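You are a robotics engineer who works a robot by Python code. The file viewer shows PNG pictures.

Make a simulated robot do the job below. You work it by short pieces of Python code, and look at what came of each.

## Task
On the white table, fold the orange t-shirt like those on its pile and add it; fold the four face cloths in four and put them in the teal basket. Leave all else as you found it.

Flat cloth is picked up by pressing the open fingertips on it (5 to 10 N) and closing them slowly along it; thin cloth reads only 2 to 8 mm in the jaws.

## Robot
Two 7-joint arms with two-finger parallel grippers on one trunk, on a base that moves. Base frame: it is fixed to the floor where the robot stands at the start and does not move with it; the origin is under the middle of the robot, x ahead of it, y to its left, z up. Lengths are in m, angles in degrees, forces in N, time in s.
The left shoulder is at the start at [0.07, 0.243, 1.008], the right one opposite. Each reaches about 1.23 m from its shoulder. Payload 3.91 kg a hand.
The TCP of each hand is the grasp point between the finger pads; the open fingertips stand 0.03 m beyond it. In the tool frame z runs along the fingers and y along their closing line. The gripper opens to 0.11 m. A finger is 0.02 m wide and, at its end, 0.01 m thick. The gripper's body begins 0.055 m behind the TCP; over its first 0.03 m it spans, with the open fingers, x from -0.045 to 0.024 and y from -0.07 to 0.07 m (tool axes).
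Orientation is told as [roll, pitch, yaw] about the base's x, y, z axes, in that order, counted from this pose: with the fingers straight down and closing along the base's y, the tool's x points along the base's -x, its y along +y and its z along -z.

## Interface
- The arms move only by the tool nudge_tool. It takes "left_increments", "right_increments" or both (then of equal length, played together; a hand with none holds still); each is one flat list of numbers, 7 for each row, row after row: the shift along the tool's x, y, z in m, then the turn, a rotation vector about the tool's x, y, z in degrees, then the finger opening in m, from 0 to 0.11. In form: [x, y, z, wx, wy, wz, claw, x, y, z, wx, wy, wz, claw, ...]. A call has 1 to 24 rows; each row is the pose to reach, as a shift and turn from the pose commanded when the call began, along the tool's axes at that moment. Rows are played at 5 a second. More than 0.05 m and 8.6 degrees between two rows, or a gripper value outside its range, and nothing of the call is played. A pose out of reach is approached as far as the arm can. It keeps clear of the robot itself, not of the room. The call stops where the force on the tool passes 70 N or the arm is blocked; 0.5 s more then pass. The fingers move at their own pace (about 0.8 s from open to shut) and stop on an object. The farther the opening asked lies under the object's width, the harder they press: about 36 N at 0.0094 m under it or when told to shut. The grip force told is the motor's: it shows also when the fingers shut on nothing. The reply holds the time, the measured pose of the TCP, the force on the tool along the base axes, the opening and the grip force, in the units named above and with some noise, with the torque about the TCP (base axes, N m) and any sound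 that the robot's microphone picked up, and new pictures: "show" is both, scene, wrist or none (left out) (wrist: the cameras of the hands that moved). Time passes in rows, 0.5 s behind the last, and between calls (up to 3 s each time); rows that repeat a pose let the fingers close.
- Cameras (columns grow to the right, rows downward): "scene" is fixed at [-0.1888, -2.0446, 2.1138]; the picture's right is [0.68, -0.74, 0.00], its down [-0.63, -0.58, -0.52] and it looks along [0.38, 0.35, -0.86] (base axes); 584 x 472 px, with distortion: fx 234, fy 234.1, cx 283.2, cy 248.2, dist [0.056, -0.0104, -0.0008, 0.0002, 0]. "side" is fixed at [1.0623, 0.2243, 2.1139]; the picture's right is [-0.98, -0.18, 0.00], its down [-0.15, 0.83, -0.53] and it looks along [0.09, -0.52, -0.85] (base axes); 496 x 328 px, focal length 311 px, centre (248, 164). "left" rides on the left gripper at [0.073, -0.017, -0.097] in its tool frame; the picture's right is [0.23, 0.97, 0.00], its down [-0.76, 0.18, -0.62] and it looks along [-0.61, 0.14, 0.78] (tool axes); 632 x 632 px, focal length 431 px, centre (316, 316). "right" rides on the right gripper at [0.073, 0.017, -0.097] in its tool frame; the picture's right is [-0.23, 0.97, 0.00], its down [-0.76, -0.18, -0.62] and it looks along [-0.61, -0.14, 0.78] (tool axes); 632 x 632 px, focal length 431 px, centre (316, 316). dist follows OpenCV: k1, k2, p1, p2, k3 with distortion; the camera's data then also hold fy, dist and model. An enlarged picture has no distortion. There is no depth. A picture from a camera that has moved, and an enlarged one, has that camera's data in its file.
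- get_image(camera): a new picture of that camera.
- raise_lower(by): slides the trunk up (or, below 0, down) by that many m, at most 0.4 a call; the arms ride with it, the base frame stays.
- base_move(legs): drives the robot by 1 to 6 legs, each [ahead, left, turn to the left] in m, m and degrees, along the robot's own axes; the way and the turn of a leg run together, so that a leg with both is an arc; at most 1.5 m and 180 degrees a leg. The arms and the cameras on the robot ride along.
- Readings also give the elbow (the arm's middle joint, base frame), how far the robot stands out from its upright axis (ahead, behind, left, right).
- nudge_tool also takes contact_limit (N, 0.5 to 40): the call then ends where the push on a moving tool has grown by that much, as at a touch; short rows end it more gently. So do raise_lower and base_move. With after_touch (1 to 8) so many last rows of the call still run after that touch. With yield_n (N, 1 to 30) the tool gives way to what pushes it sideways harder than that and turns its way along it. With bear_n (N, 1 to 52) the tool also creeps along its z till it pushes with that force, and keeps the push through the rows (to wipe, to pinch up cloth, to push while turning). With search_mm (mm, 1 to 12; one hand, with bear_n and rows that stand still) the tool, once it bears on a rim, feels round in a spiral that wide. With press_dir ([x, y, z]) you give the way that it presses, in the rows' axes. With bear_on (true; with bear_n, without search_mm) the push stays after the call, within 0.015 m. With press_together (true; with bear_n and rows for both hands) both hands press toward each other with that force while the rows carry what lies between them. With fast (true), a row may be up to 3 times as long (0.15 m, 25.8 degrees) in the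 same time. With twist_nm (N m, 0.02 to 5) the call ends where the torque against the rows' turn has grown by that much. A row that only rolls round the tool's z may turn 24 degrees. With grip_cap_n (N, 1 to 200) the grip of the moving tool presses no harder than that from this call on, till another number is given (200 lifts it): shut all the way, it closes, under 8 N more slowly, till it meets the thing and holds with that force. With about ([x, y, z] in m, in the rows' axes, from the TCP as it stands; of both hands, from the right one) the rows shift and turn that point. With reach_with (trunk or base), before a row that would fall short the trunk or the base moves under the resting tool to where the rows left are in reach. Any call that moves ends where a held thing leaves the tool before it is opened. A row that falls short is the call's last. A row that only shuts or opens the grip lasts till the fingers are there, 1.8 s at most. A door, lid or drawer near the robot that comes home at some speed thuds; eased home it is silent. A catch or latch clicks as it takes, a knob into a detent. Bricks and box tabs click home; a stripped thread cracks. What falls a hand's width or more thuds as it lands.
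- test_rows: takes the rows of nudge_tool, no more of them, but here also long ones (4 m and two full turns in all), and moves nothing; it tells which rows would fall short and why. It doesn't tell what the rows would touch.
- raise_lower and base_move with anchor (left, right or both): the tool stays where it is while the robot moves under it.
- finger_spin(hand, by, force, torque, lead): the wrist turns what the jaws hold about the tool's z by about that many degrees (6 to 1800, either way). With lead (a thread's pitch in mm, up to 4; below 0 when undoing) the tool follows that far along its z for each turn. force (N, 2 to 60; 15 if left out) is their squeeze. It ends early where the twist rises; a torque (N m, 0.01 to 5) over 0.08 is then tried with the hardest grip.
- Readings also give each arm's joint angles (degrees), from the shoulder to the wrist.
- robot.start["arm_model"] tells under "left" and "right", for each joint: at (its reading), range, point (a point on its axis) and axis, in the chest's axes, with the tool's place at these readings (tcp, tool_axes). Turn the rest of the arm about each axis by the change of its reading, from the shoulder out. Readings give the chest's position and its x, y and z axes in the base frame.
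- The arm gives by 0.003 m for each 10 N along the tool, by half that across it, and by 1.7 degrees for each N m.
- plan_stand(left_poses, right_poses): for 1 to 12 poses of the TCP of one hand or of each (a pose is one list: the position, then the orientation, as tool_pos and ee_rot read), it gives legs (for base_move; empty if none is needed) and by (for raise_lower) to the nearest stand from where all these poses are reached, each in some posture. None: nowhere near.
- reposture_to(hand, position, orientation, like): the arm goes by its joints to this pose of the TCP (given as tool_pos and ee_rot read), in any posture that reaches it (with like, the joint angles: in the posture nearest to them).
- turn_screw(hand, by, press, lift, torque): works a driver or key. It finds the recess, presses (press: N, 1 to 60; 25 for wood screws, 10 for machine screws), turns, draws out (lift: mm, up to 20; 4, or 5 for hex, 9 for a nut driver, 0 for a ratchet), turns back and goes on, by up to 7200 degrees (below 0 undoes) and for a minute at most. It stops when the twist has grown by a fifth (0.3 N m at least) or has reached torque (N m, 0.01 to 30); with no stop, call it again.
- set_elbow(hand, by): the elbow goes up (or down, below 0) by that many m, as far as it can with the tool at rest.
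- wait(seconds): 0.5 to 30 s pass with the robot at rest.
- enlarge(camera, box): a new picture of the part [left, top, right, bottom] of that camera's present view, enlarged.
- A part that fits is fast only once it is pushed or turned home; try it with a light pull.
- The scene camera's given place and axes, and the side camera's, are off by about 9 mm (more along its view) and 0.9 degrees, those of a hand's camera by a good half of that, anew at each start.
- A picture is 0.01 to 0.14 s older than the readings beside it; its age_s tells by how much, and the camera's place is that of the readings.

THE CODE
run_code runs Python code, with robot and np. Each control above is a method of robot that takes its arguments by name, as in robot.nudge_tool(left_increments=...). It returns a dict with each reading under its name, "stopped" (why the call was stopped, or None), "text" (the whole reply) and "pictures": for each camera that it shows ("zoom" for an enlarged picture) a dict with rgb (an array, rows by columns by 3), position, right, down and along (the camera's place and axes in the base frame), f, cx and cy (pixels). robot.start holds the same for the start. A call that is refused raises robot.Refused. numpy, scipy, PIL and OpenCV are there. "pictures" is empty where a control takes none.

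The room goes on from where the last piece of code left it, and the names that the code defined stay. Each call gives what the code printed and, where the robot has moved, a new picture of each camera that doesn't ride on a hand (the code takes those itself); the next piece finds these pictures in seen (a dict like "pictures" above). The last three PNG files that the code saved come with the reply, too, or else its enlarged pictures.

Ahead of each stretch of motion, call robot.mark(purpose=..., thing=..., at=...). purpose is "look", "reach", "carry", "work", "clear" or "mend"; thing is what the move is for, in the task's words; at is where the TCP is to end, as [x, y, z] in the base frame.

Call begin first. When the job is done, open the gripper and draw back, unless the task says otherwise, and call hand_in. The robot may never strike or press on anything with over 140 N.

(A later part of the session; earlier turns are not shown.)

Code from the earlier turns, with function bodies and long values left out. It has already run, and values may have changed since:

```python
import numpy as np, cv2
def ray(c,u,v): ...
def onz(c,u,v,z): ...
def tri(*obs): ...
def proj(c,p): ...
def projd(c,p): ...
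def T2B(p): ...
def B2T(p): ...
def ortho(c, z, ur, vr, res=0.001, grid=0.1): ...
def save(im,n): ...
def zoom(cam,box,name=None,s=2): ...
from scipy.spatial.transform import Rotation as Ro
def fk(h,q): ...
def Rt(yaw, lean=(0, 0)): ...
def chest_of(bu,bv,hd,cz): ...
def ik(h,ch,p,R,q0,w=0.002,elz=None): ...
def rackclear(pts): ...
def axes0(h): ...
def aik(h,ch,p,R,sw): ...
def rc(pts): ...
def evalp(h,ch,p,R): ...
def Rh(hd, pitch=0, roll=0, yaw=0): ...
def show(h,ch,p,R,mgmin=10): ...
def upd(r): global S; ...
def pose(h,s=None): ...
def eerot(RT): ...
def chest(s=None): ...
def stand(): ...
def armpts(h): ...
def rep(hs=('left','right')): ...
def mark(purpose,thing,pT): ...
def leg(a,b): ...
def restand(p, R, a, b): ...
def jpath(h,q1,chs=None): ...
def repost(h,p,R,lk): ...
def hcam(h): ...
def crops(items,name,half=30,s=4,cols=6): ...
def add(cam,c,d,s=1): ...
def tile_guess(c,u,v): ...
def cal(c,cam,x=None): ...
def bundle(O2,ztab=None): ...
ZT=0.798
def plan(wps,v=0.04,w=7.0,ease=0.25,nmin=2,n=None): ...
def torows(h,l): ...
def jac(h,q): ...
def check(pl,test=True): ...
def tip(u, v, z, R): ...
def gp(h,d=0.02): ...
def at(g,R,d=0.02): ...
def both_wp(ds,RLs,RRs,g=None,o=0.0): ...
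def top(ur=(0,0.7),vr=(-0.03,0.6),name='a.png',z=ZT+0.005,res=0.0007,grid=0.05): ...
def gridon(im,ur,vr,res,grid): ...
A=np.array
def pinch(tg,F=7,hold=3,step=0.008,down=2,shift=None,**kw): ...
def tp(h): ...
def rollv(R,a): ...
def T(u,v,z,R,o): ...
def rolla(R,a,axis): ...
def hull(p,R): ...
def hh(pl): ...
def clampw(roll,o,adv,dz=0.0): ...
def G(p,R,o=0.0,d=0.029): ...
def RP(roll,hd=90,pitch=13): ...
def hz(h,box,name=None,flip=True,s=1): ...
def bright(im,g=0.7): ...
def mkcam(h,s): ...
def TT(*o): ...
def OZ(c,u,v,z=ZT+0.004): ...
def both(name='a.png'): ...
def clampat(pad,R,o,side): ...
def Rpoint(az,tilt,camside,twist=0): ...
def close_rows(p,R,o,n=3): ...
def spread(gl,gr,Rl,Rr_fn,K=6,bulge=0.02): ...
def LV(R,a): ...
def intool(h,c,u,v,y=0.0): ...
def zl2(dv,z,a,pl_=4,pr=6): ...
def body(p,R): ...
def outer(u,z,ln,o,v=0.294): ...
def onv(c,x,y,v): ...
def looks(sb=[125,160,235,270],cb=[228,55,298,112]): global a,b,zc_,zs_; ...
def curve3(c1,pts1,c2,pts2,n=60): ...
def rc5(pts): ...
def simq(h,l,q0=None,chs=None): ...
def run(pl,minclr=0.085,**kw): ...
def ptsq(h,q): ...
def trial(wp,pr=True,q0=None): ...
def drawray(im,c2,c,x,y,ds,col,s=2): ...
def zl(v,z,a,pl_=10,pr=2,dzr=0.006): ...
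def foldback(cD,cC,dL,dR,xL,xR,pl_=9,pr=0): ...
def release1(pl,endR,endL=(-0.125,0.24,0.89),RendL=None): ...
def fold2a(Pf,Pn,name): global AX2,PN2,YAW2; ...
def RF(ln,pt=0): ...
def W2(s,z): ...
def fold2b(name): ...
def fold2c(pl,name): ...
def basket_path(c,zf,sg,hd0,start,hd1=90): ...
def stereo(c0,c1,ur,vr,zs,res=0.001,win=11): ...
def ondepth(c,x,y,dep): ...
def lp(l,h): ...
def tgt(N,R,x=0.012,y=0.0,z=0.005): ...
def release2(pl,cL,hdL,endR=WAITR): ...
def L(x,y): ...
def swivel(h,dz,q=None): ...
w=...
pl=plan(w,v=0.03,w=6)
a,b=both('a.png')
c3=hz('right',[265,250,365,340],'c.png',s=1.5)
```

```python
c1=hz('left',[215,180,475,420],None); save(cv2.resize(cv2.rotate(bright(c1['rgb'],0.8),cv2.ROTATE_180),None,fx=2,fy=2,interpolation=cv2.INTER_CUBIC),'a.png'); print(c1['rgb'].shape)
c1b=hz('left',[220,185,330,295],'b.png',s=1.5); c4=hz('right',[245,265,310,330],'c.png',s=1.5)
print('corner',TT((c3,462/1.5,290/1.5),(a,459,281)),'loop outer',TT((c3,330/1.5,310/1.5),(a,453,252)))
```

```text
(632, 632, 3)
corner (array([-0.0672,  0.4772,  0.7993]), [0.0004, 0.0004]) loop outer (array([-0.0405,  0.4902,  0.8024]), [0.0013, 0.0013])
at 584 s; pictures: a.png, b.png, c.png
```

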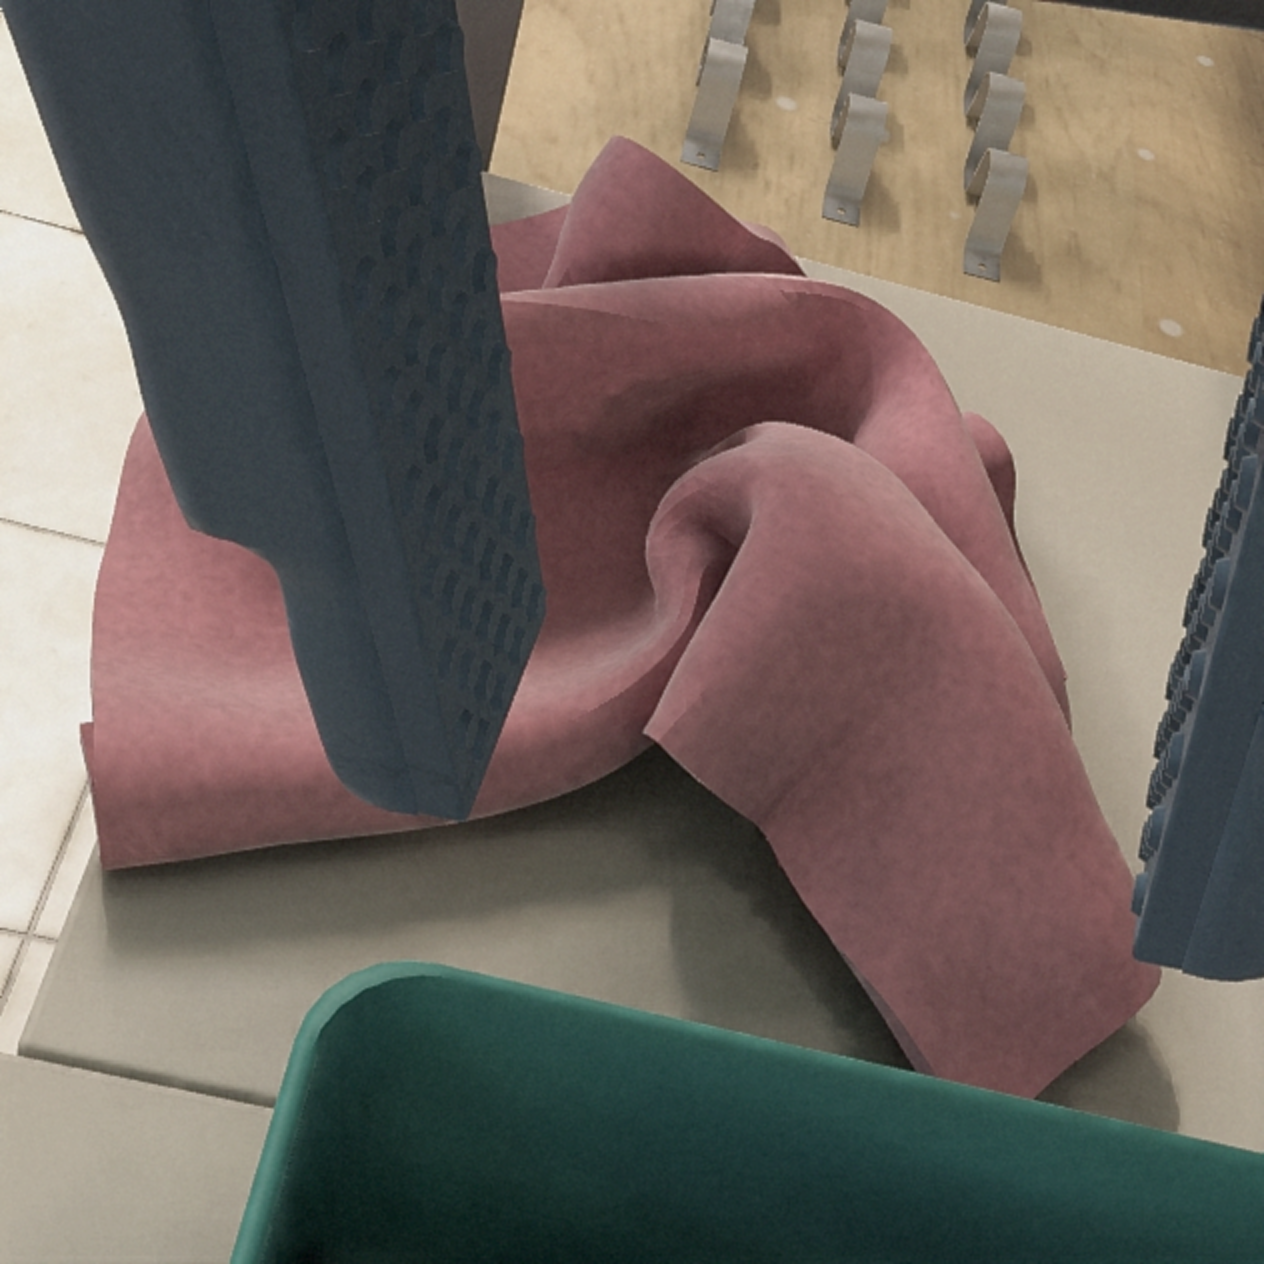

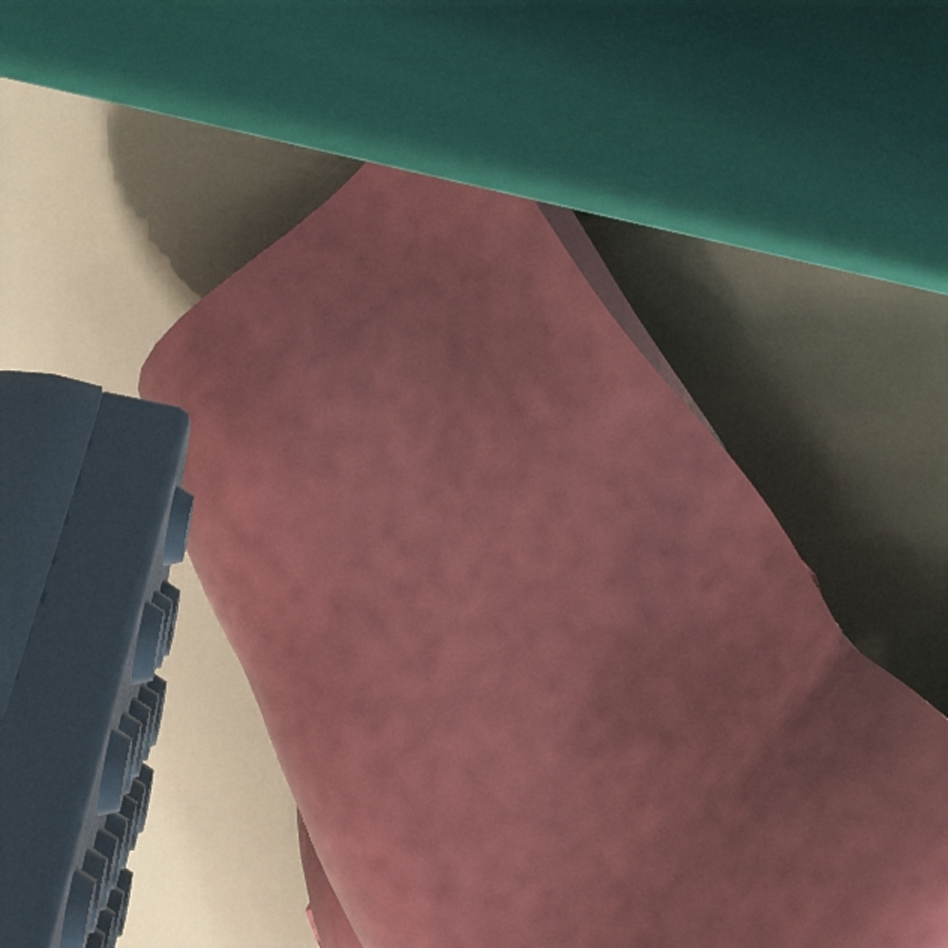

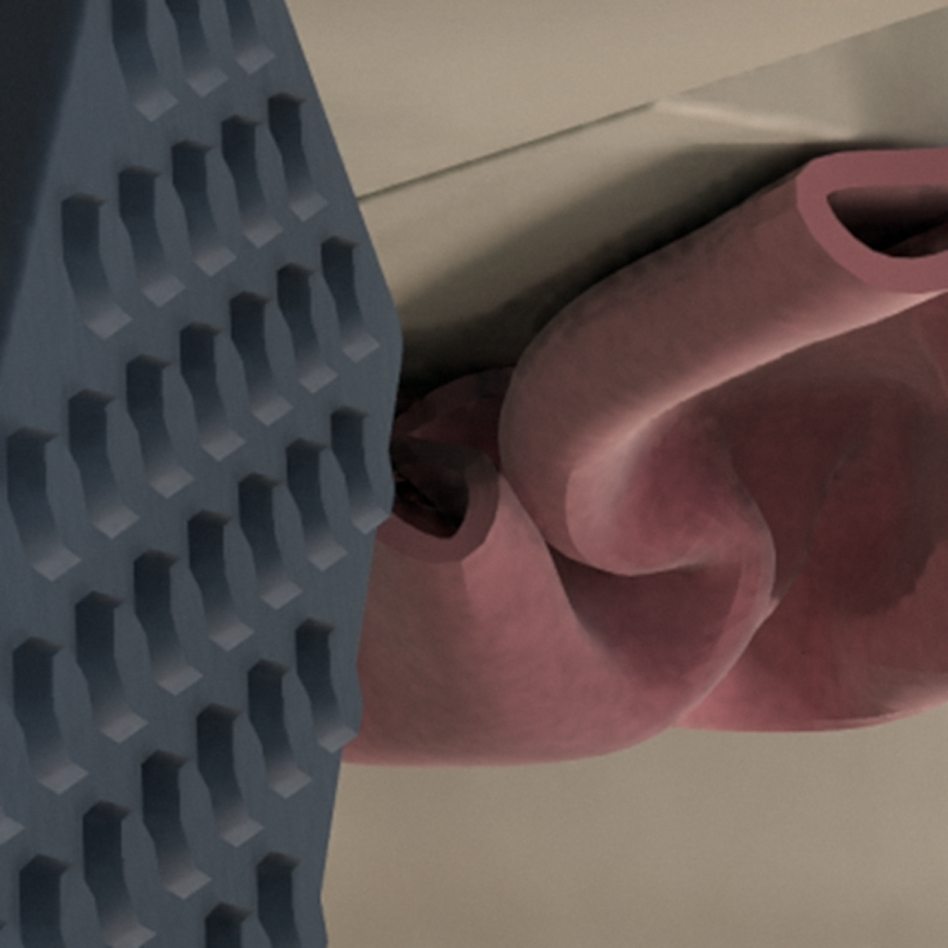

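```python
def R180(x,y): return (c1,632-x/2,632-y/2)
print('ridge outer',OZ(*R180(105,865),ZT+0.008),OZ(*R180(300,845),ZT+0.008),OZ(*R180(560,795),ZT+0.008),'top',OZ(*R180(95,740),ZT+0.022))
print('loop top',TT((c3,405/1.5,378/1.5),R180(95,770)))
Rp=Rh(102,18); pp=tip(-0.058,0.503,ZT+0.008,Rp)
w={'left':[G((0.0,0.515,0.95),Rh(140,12)@np.eye(3),0.046),G((-0.05,0.497,0.875),Rh(108,17),0.046),(pp+A([0,-0.008,0.028]),Rp,0.046)]}
w['left'][0]=G((0.0,0.515,0.95),LV(Rh(140,4),14),0.046)
pl=plan(w,v=0.028,w=7); check(pl)
def basket_gap(p,R):
    H=hull(p,R); d=np.maximum(np.maximum(A([0.005,0.533,0.79])-H,H-A([0.222,0.73,0.88])),0); return np.linalg.norm(d,axis=1).min()
print(np.round([basket_gap(p,R) for p,R,o in pl['left']],3),basket_gap(pp,Rp))
w2={'left':w['left']+[(pp,Rp,0.046),G((-0.05,0.48,0.89),Rh(100,20)),G((0.0,0.41,1.03),Rh(90,24)),G((0.10,0.32,1.14),Rh(70,26)),G((0.20,0.27,1.17),Rh(50,24))]}
check(plan(w2,v=0.03,w=7),False)
```

```text
ridge outer [-0.0371  0.4915  0.806 ] [-0.0491  0.5196  0.806 ] [-0.0715  0.5595  0.806 ] top [-0.05    0.4853  0.82  ]
loop top (array([-0.0503,  0.4841,  0.8152]), [0.0027, 0.0027])
left 14 rows; qend [ 28.  40. -37.  91.  30. -88.  75.] margin [ 94.  45. 110.  51. 133.   9.  43.] err 0.000 el end [-0.48  0.18  1.04] el zmin 1.03 umax -0.30 clr 0.13
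every row is in reach
[0.092 0.092 0.091 0.087 0.08  0.073 0.065 0.052 0.036 0.022 0.014 0.019 0.022 0.024] 0.01898161057801865
left 37 rows; qend [  51.   27.  -47.  115.   42. -109.   52.] margin [ 94.  45. 100.  25. 122.   4.  43.] err 0.000 el end [-0.29  0.26  1.12] el zmin 1.03 umax -0.29 clr 0.13
at 584 s; pictures: scene, side
```

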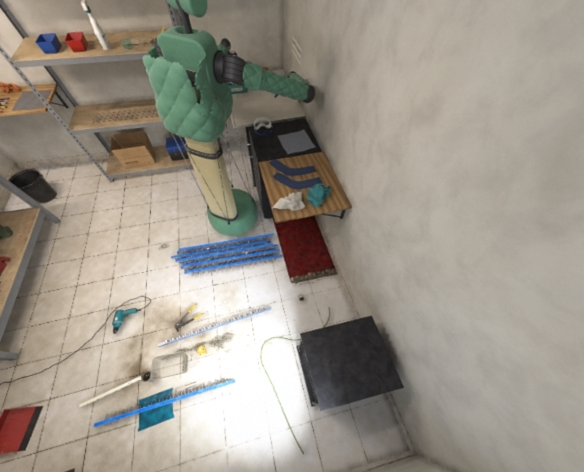

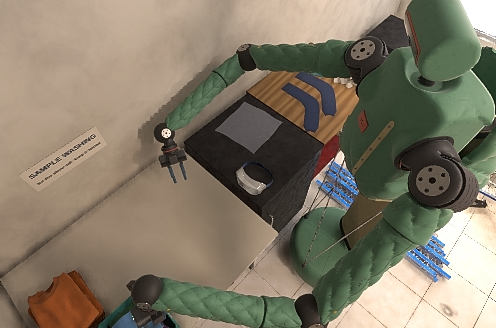

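```python
Rp=Rh(108,20); pp=tip(-0.059,0.503,ZT+0.008,Rp)
w={'left':[G((0.0,0.50,0.955),LV(Rh(143,5),15),0.046),G((-0.048,0.484,0.885),Rh(115,19),0.046),(pp-Rp[:,2]*0.03,Rp,0.046)]}
pl=plan(w,v=0.028,w=7); check(pl,False); g=[basket_gap(p,R) for p,R,o in pl['left']]; print(np.round(g,3),basket_gap(pp,Rp)); assert min(g)>0.015
mark('reach','pink face cloth',pp); run(pl); rep(['left']); a,b=both('a.png'); c3=hz('right',[265,250,365,340],'c.png',s=1.5)
```

```text
left 13 rows; qend [ 29.  39. -38.  91.  27. -90.  81.] margin [ 95.  46. 109.  49. 136.   9.  43.] err 0.000 el end [-0.47  0.18  1.04] el zmin 1.03 umax -0.30 clr 0.14
[0.093 0.094 0.094 0.089 0.084 0.077 0.062 0.048 0.032 0.023 0.024 0.023 0.022] 0.020162169434018058
left p [-0.0542  0.4847  0.8643] z [-0.11  0.32 -0.94] y [-0.95 -0.31  0.  ] open 0.0456 grip 0.1 F [-0.1  0.8  0.1] q [ 28.  39. -37.  92.  27. -91.  81.] el [-0.48  0.17  1.04] clr 0.15
t 587.1 stopped None stand [-0.177 -0.397 55.6  ] chest z 1.4078 []
at 587 s; pictures: scene, side, a.png, c.png
```

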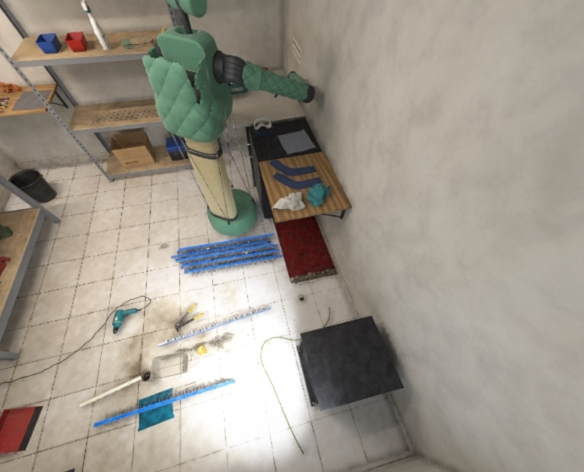

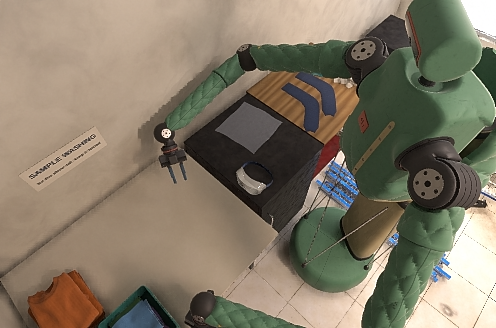

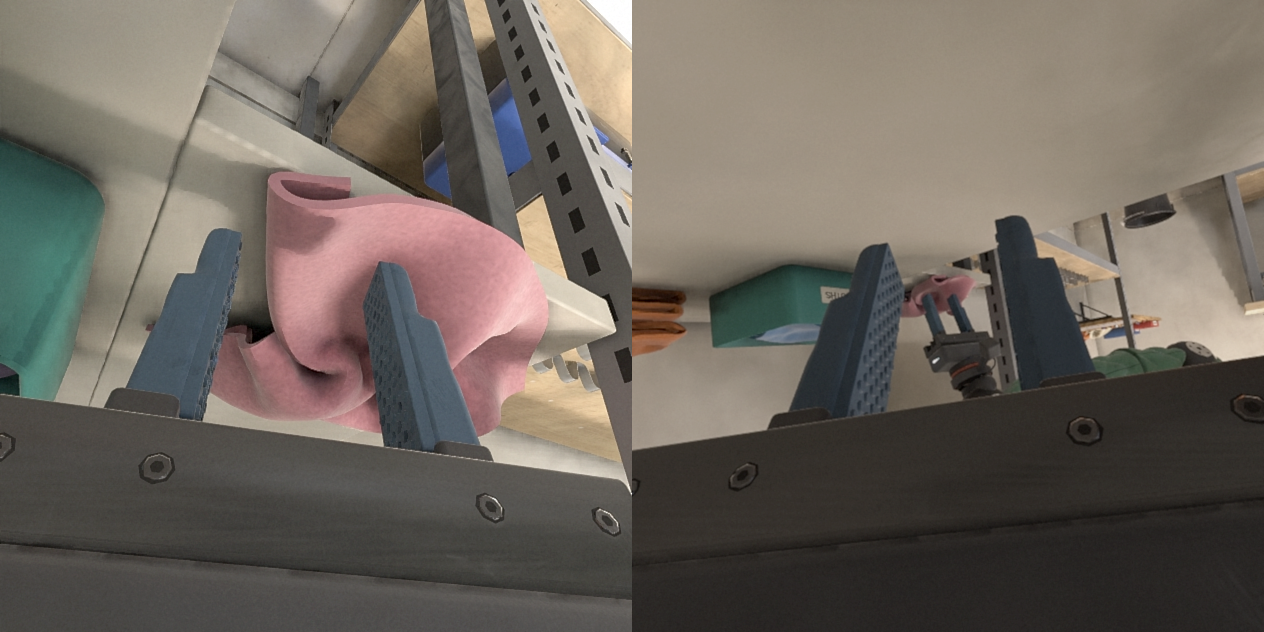

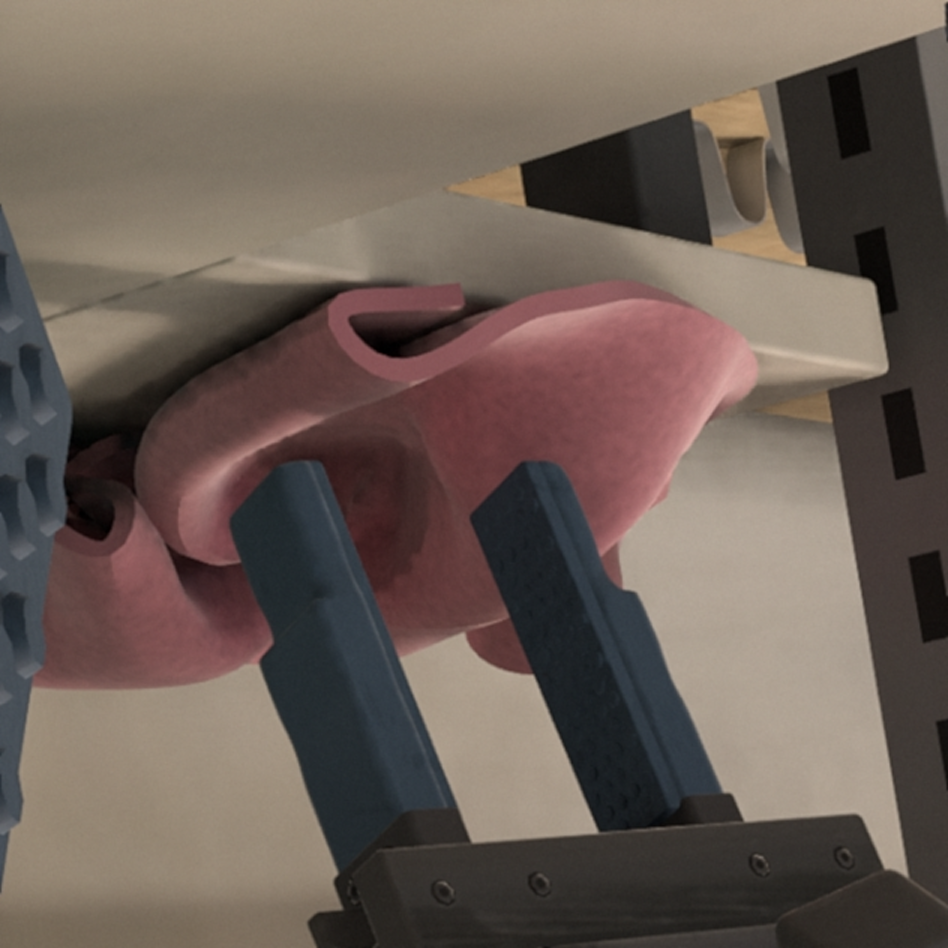

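```python
r=pinch({'left':(pp,Rp)},F=6,down=2,hold=2); rep(['left']); a,b=both('a.png'); c3=hz('right',[265,250,365,340],'c.png',s=1.5)
```

```text
left p [-0.0558  0.4956  0.8346] z [-0.11  0.33 -0.94] y [-0.95 -0.31  0.  ] open 0.0096 grip 35.8 F [-1.3  0.5  6.1] q [ 28.  38. -37.  88.  26. -87.  80.] el [-0.47  0.17  1.03] clr 0.14
t 591.0 stopped None stand [-0.177 -0.397 55.6  ] chest z 1.4079 []
at 591 s; pictures: scene, side, a.png, c.png
```

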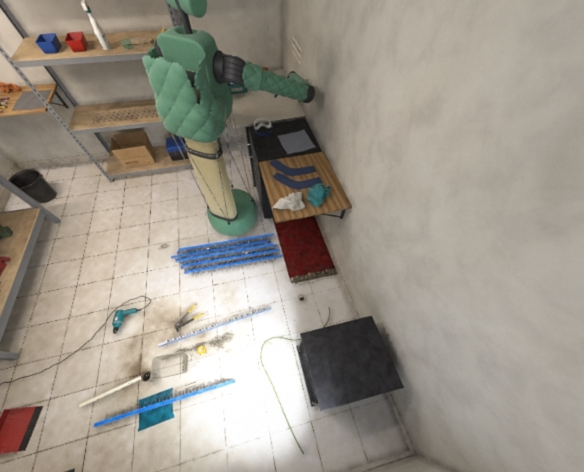

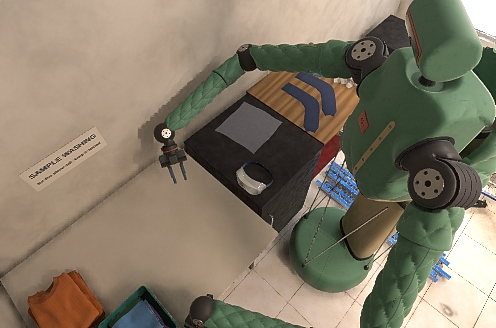

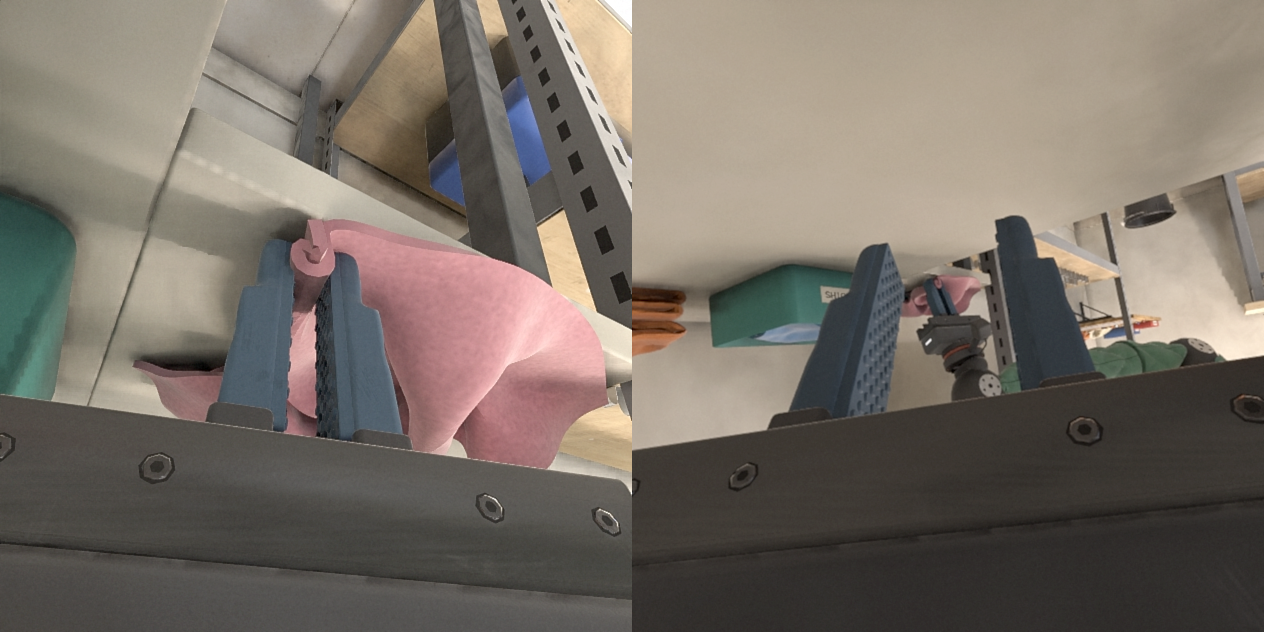

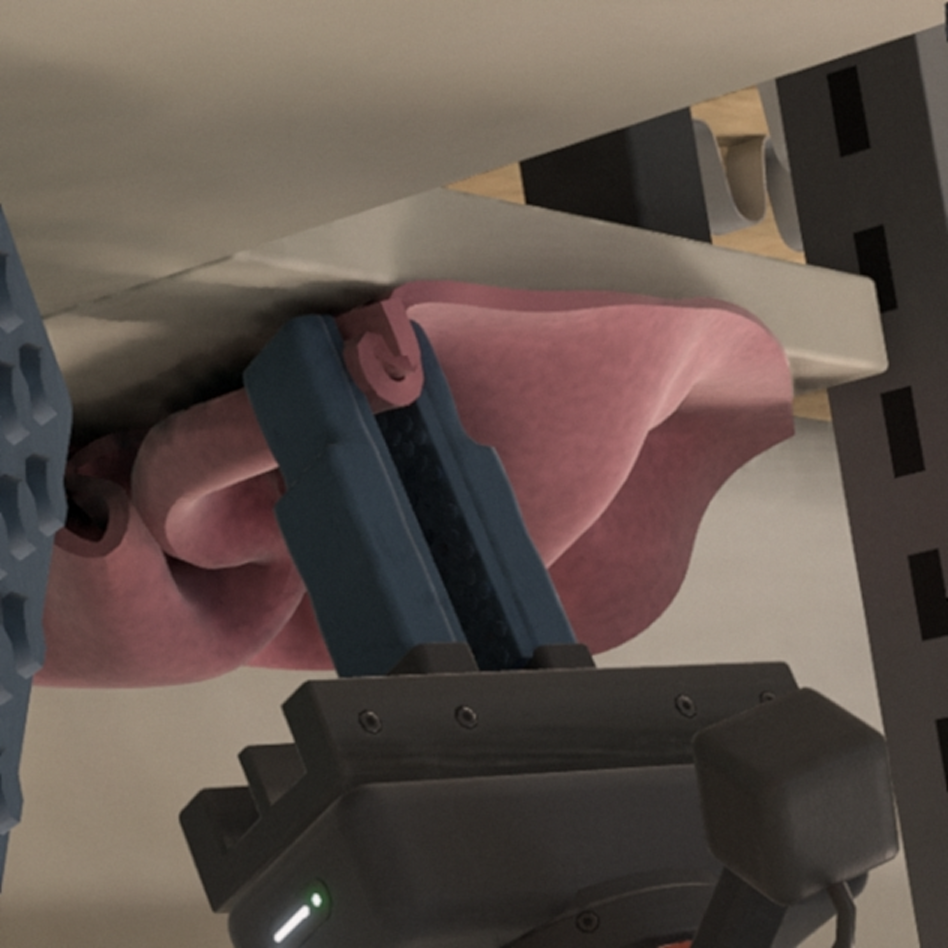

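```python
w={'left':[G((-0.054,0.487,0.88),Rh(106,23)),G((-0.025,0.44,1.01),Rh(96,28)),G((0.07,0.34,1.13),Rh(68,28)),G((0.19,0.255,1.175),Rh(32,21))]}
pl=plan(w,v=0.035,w=7); check(pl); print(hh(pl).min(),min(basket_gap(p,R) for p,R,o in pl['left']))
```

```text
left 21 rows; qend [  52.   29.  -47.  115.   51. -106.   37.] margin [ 94.  52. 100.  24. 113.   8.  92.] err 0.000 el end [-0.31  0.26  1.13] el zmin 1.03 umax -0.31 clr 0.14
every row is in reach
0.274 0.01975371568497788
at 591 s; pictures: scene, side
```

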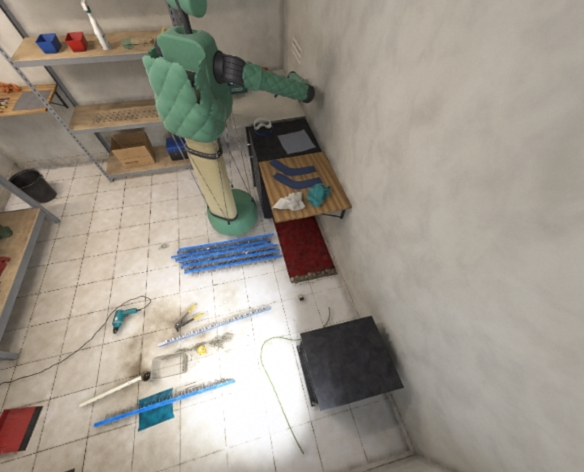

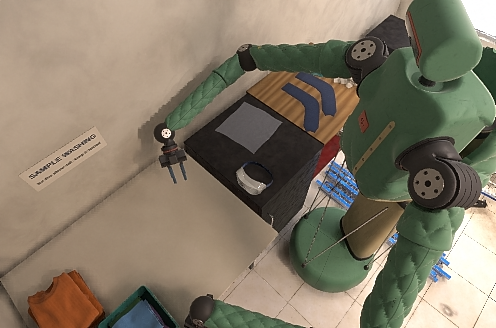

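```python
mark('carry','pink face cloth',pl['left'][-1][0]); run(pl); rep(); looks([150,170,260,270],[228,55,290,115])
```

```text
left p [0.1803 0.2502 1.2014] z [ 0.31  0.19 -0.93] y [-0.53  0.85 -0.  ] open 0.0077 grip 28.6 F [-0.1  1.2 -0.5] q [  54.   31.  -49.  117.   53. -104.   39.] el [-0.32  0.28  1.15] clr 0.19
right p [0.4588 0.1516 0.9506] z [-0.64  0.29 -0.71] y [-0.41 -0.91 -0.01] open 0.0347 grip 0.1 F [-1.4  1.5  0.4] q [ 58.  46. -75.  83. 114. -63. -80.] el [ 0.56 -0.4   1.2 ] 
t 595.8 stopped None stand [-0.177 -0.397 55.6  ] chest z 1.4084 []
at 597 s; pictures: scene, side, a.png, b.png, c.png
```

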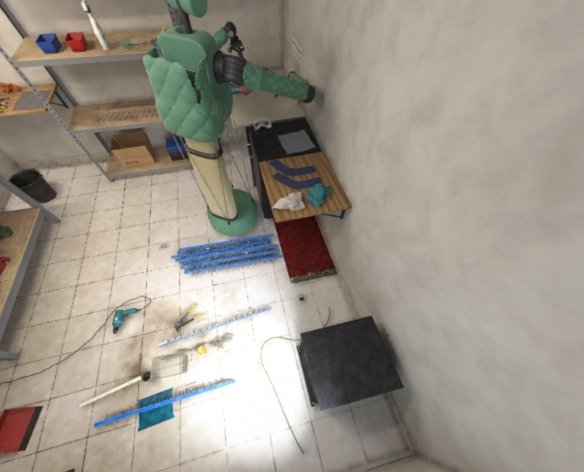

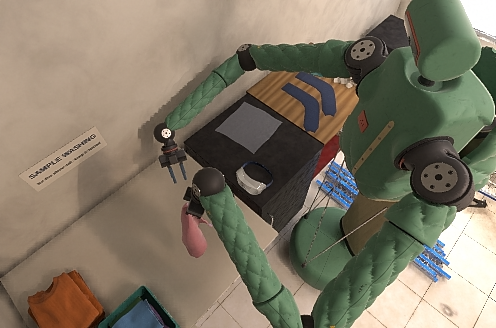

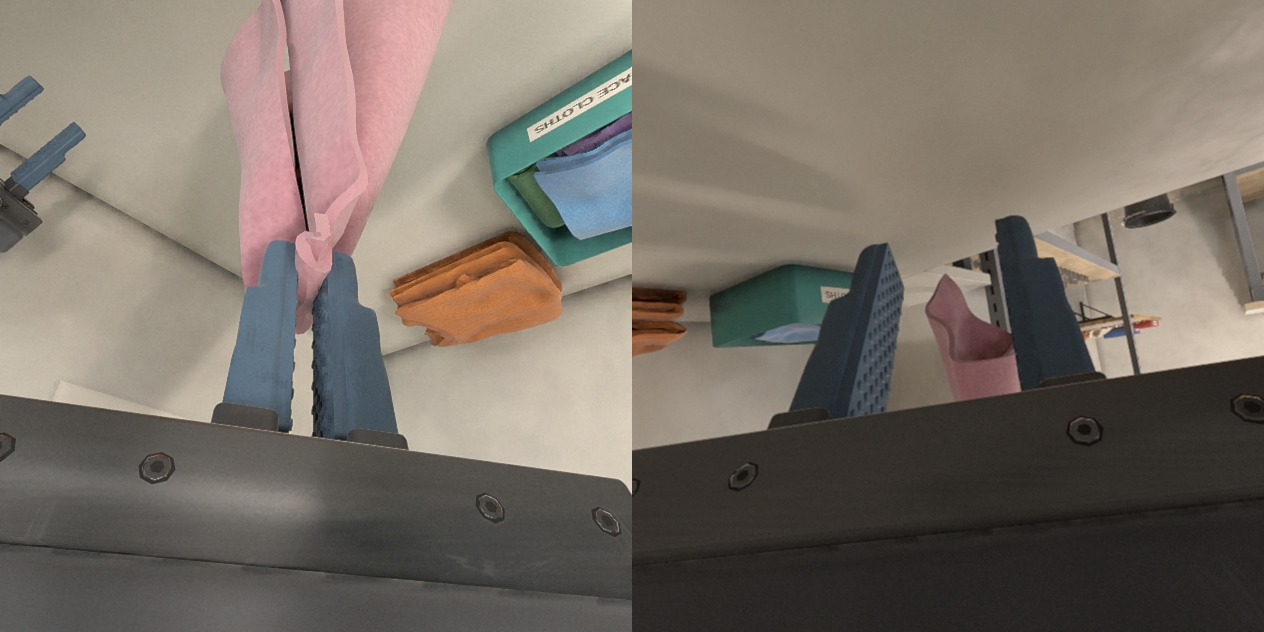

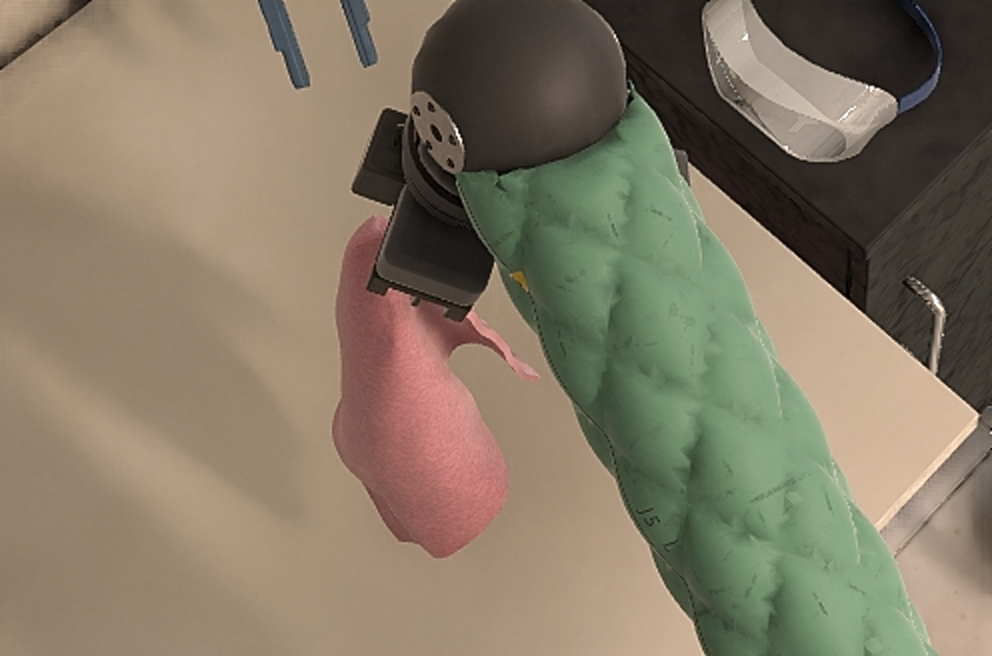

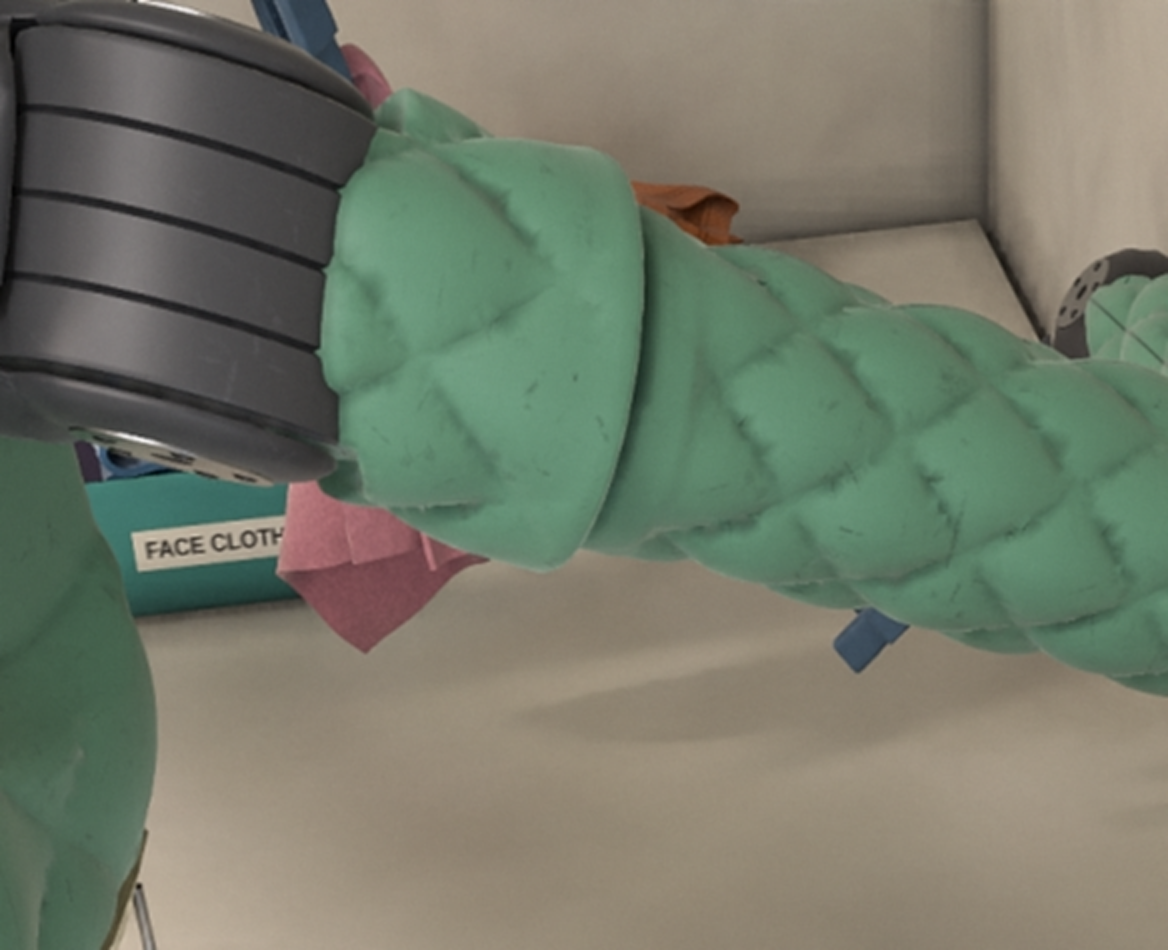

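```python
c1=hz('left',[200,0,460,260],'a.png',s=1.5); c2=cal(zoom('side',[172,200,226,260],'b.png',s=3),'side'); c4=cal(zoom('scene',[236,80,262,102],'c.png',s=2),'scene')
```

```text
at 600 s; pictures: a.png, b.png, c.png
```

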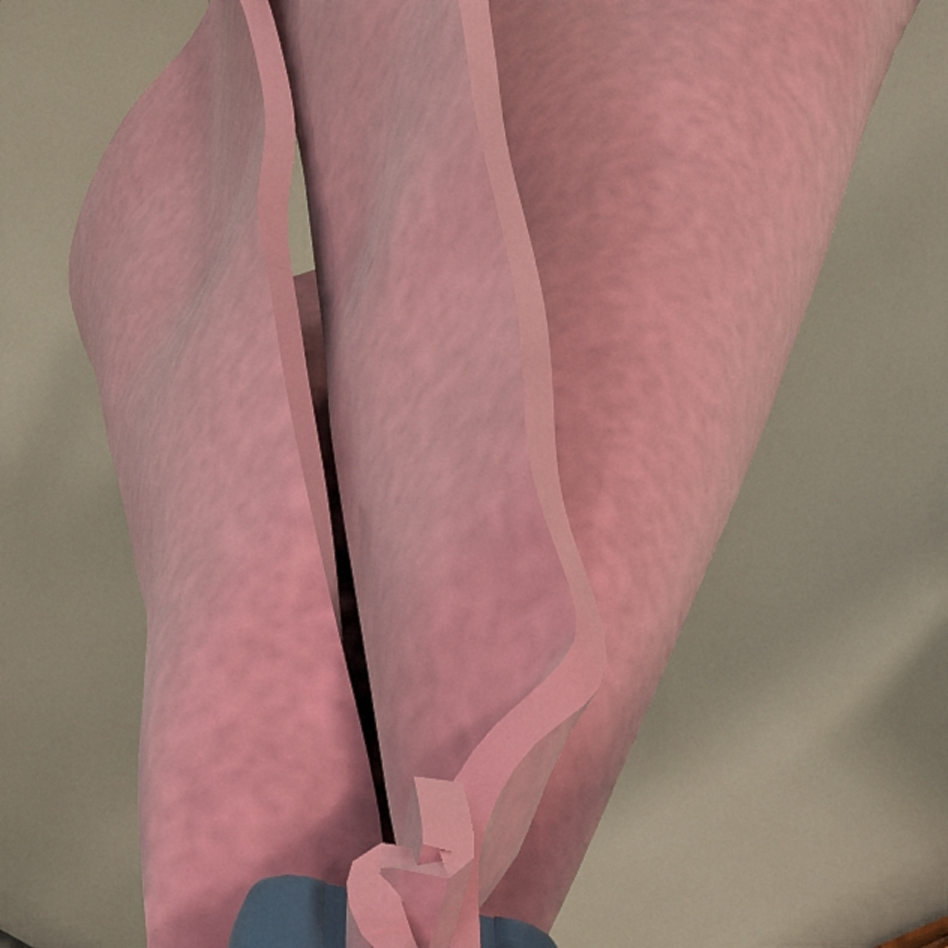

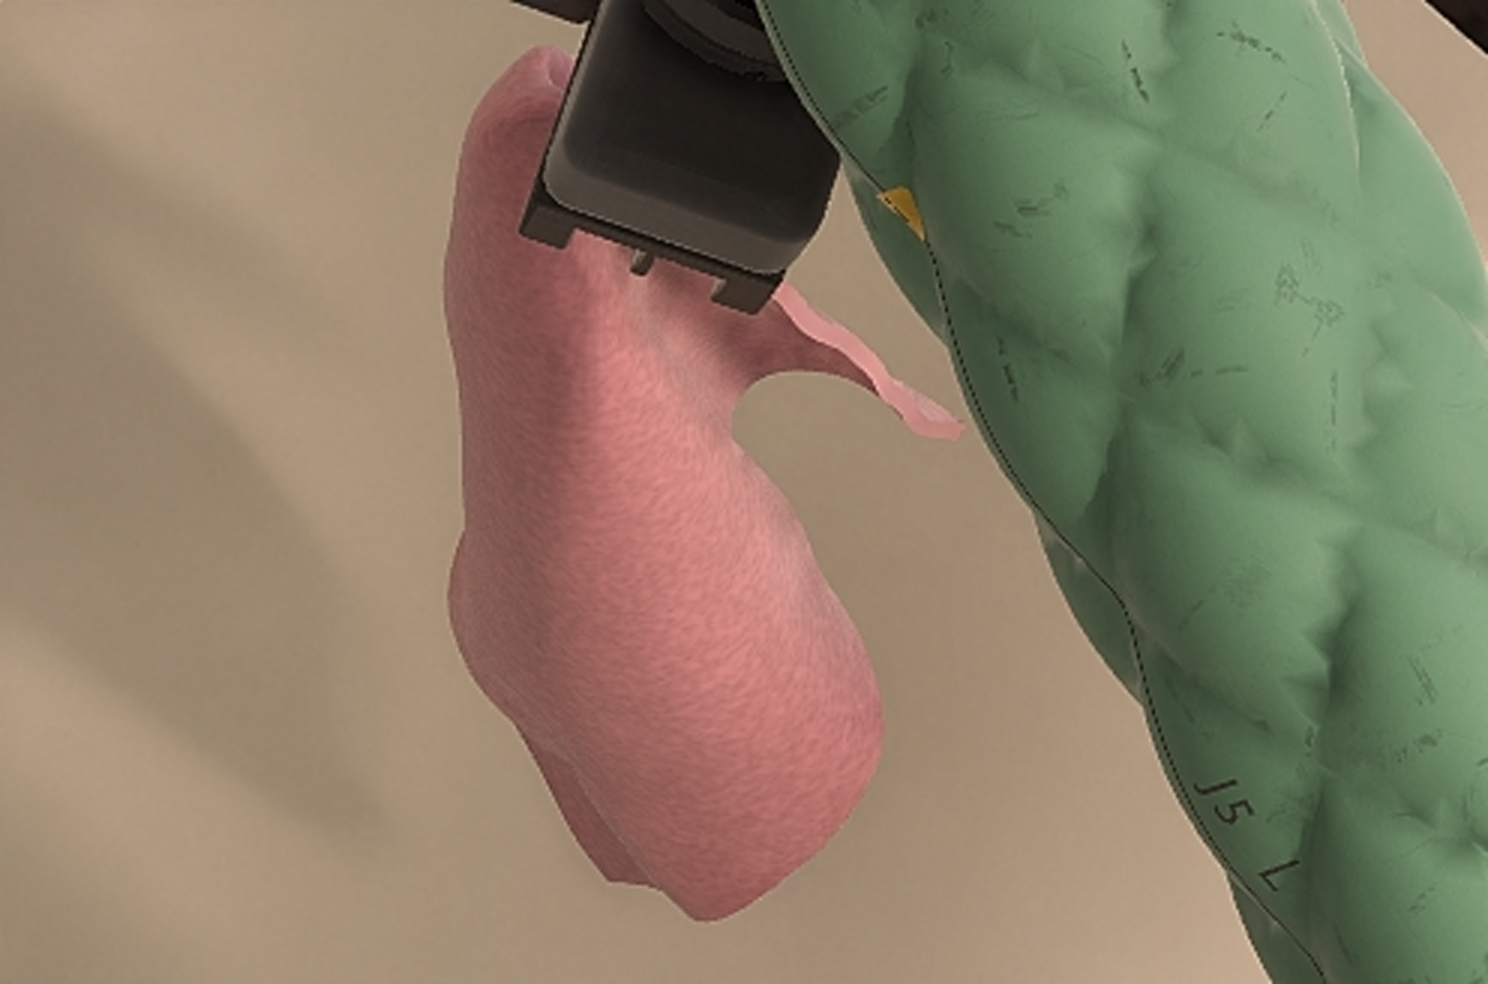

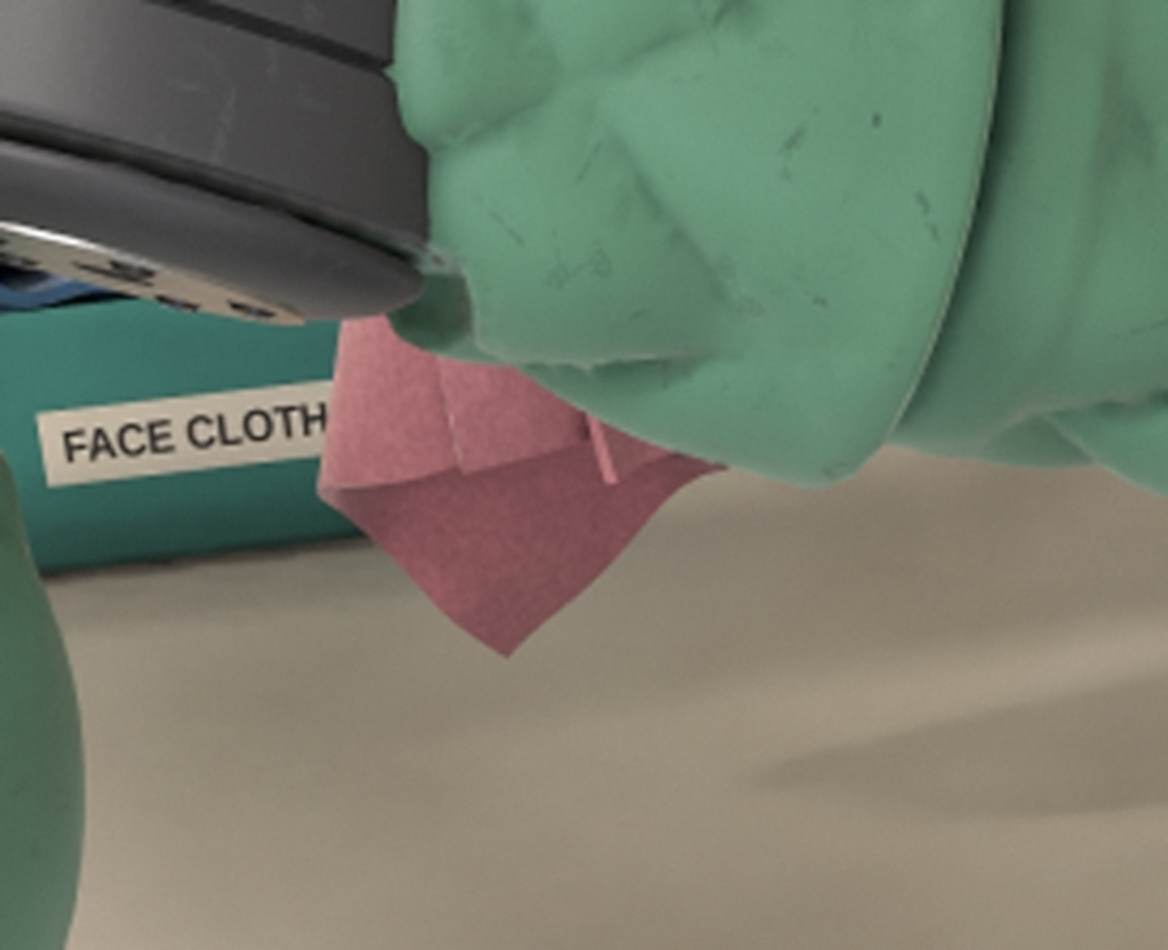

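```python
KA,e=TT((c2,962/3,430/3),(c4,466/2,472/2)); print('A',KA,e)
print(curve3(c4,[(452/2,420/2),(442/2,370/2)],c2,[(x/3,y/3) for x,y in [(962,430),(925,425),(885,385),(860,350),(815,325),(778,292)]]))
print(curve3(c1,[(475/1.5,3/1.5),(495/1.5,150/1.5),(535/1.5,350/1.5)],c2,[(x/3,y/3) for x,y in [(962,430),(925,425),(885,385),(860,350),(815,325),(778,292),(700,220)]]))
print('A lower edge',curve3(c4,[(520/2,460/2),(580/2,440/2)],c2,[(x/3,y/3) for x,y in [(960,435),(880,390),(840,374),(790,372),(745,395),(732,425)]]))
for z in (0.92,0.93,0.94): print('B',OZ(c4,612/2,483/2,z), proj(a,T2B(OZ(c4,612/2,483/2,z)[None])), proj(c2,T2B(OZ(c4,612/2,483/2,z)[None]))*3)
print('B edge in left cam at z', [OZ(c1,255/1.5,2/1.5,z) for z in (0.94,0.96,0.98)])
```

```text
A [0.1721 0.2116 0.971 ] [0.0008, 0.0008]
[(array([0.1694, 0.2147, 0.9835]), 0.0), (array([0.1687, 0.2193, 0.9947]), 0.0)]
[(array([0.1646, 0.2328, 1.0601]), 0.0001), (array([0.1638, 0.2375, 1.0859]), 0.0001), (array([0.1631, 0.245 , 1.1139]), 0.0001)]
A lower edge [(array([0.1877, 0.2165, 0.97  ]), 0.0), (array([0.2065, 0.224 , 0.9699]), 0.0)]
B [0.2222 0.3013 0.92  ] [[349.8111  46.0443]] [[570.2659 624.3817]]
B [0.2201 0.2806 0.93  ] [[332.2387  29.1346]] [[635.2247 556.8149]]
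B [0.2181 0.2599 0.94  ] [[312.3365  10.1971]] [[700.0512 488.8281]]
B edge in left cam at z [array([0.2344, 0.2365, 0.94  ]), array([0.2258, 0.233 , 0.96  ]), array([0.2173, 0.2295, 0.98  ])]
at 600 s; pictures: none, as the robot has not moved
```

```python
pL,RL=pose('left'); ftL=pL+RL[:,2]*0.029
def rotA(dl,ft):
    return A(ft)+Ro.from_euler('z',dl,degrees=True).apply(KA-ftL)
for dl,ft in [(20,(0.22,0.28,1.175)),(35,(0.21,0.28,1.175)),(35,(0.19,0.28,1.165))]:
    K=rotA(dl,ft); hd=22+dl; Rr_=Rh(hd,77); pg=tgt(K,Rr_,0.011,0,0.065)
    w={'left':[G(ftL+(A(ft)-ftL)*s,Rh(32+dl*s,21+2*s)) for s in (0.4,0.8,1)],
       'right':[G((0.35,0.13,0.95),Rh(120,42),0.034),G((0.23,0.13,0.975),Rh(hd+18,55),0.032),(pg,Rr_,0.03)]}
    pl=plan(w,v=0.035,w=7.5); print(dl,K.round(3)); check(pl,False); print(hh(pl).min())
    Q,E,C,er=simq('right',pl['right']); print(Q[:,5].round(),Q[:,4].round()[-1])
    pl2=plan({'right':w['right']+[(tgt(K,Rr_),Rr_,0.03)]},v=0.035,w=7.5); Q,E,C,er=simq('right',pl2['right']); print(Q[-1].round(),E[-1].round(2))
```

```text
20 [0.219 0.233 0.972]
left 21 rows; qend [  55.   26.  -50.  111.   44. -108.   55.] margin [115.  49.  97.  28. 111.   7. 117.] err 0.000 el end [-0.27  0.27  1.14] el zmin 1.14 umax -0.27 clr 0.19
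right 21 rows; qend [ 34.  20. -73. 110. -39. -93.  80.] margin [98. 43. 62. 19. 51. 22. 92.] err 0.000 el end [ 0.35 -0.31  0.98] el zmin 0.98 umax 0.58 
0.153
[-62. -58. -54. -49. -43. -38. -36. -36. -39. -45. -51. -59. -66. -73. -81. -85. -88. -90. -91. -92. -93.] -39.0
[ 36.  20. -71. 104. -36. -87.  82.] [ 0.37 -0.3   0.99]
35 [0.221 0.234 0.972]
left 19 rows; qend [  55.   25.  -50.  111.   40. -114.   68.] margin [115.  48.  97.  28. 111.   1. 104.] err 0.000 el end [-0.26  0.26  1.14] el zmin 1.14 umax -0.26 clr 0.19
right 19 rows; qend [ 29.  25. -68. 115. -36. -74.  75.] margin [95. 48. 62. 19. 51. 41. 94.] err 0.000 el end [ 0.38 -0.38  0.98] el zmin 0.98 umax 0.58 
0.155
[-62. -58. -54. -48. -43. -38. -36. -35. -39. -45. -51. -58. -65. -69. -71. -72. -73. -74. -74.] -36.0
[ 32.  24. -66. 108. -34. -70.  76.] [ 0.38 -0.35  0.99]
35 [0.201 0.234 0.962]
left 19 rows; qend [  53.   27.  -49.  113.   40. -114.   68.] margin [116.  50.  98.  28. 111.   1. 104.] err 0.000 el end [-0.28  0.26  1.13] el zmin 1.13 umax -0.28 clr 0.19
right 19 rows; qend [ 29.  24. -69. 114. -38. -75.  75.] margin [95. 47. 62. 19. 51. 40. 94.] err 0.000 el end [ 0.36 -0.37  0.97] el zmin 0.97 umax 0.58 
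0.151
[-62. -58. -54. -48. -43. -38. -36. -35. -39. -44. -51. -58. -65. -69. -71. -73. -74. -75. -75.] -38.0
[ 31.  22. -67. 107. -36. -71.  77.] [ 0.37 -0.34  0.98]
at 600 s; pictures: none, as the robot has not moved
```

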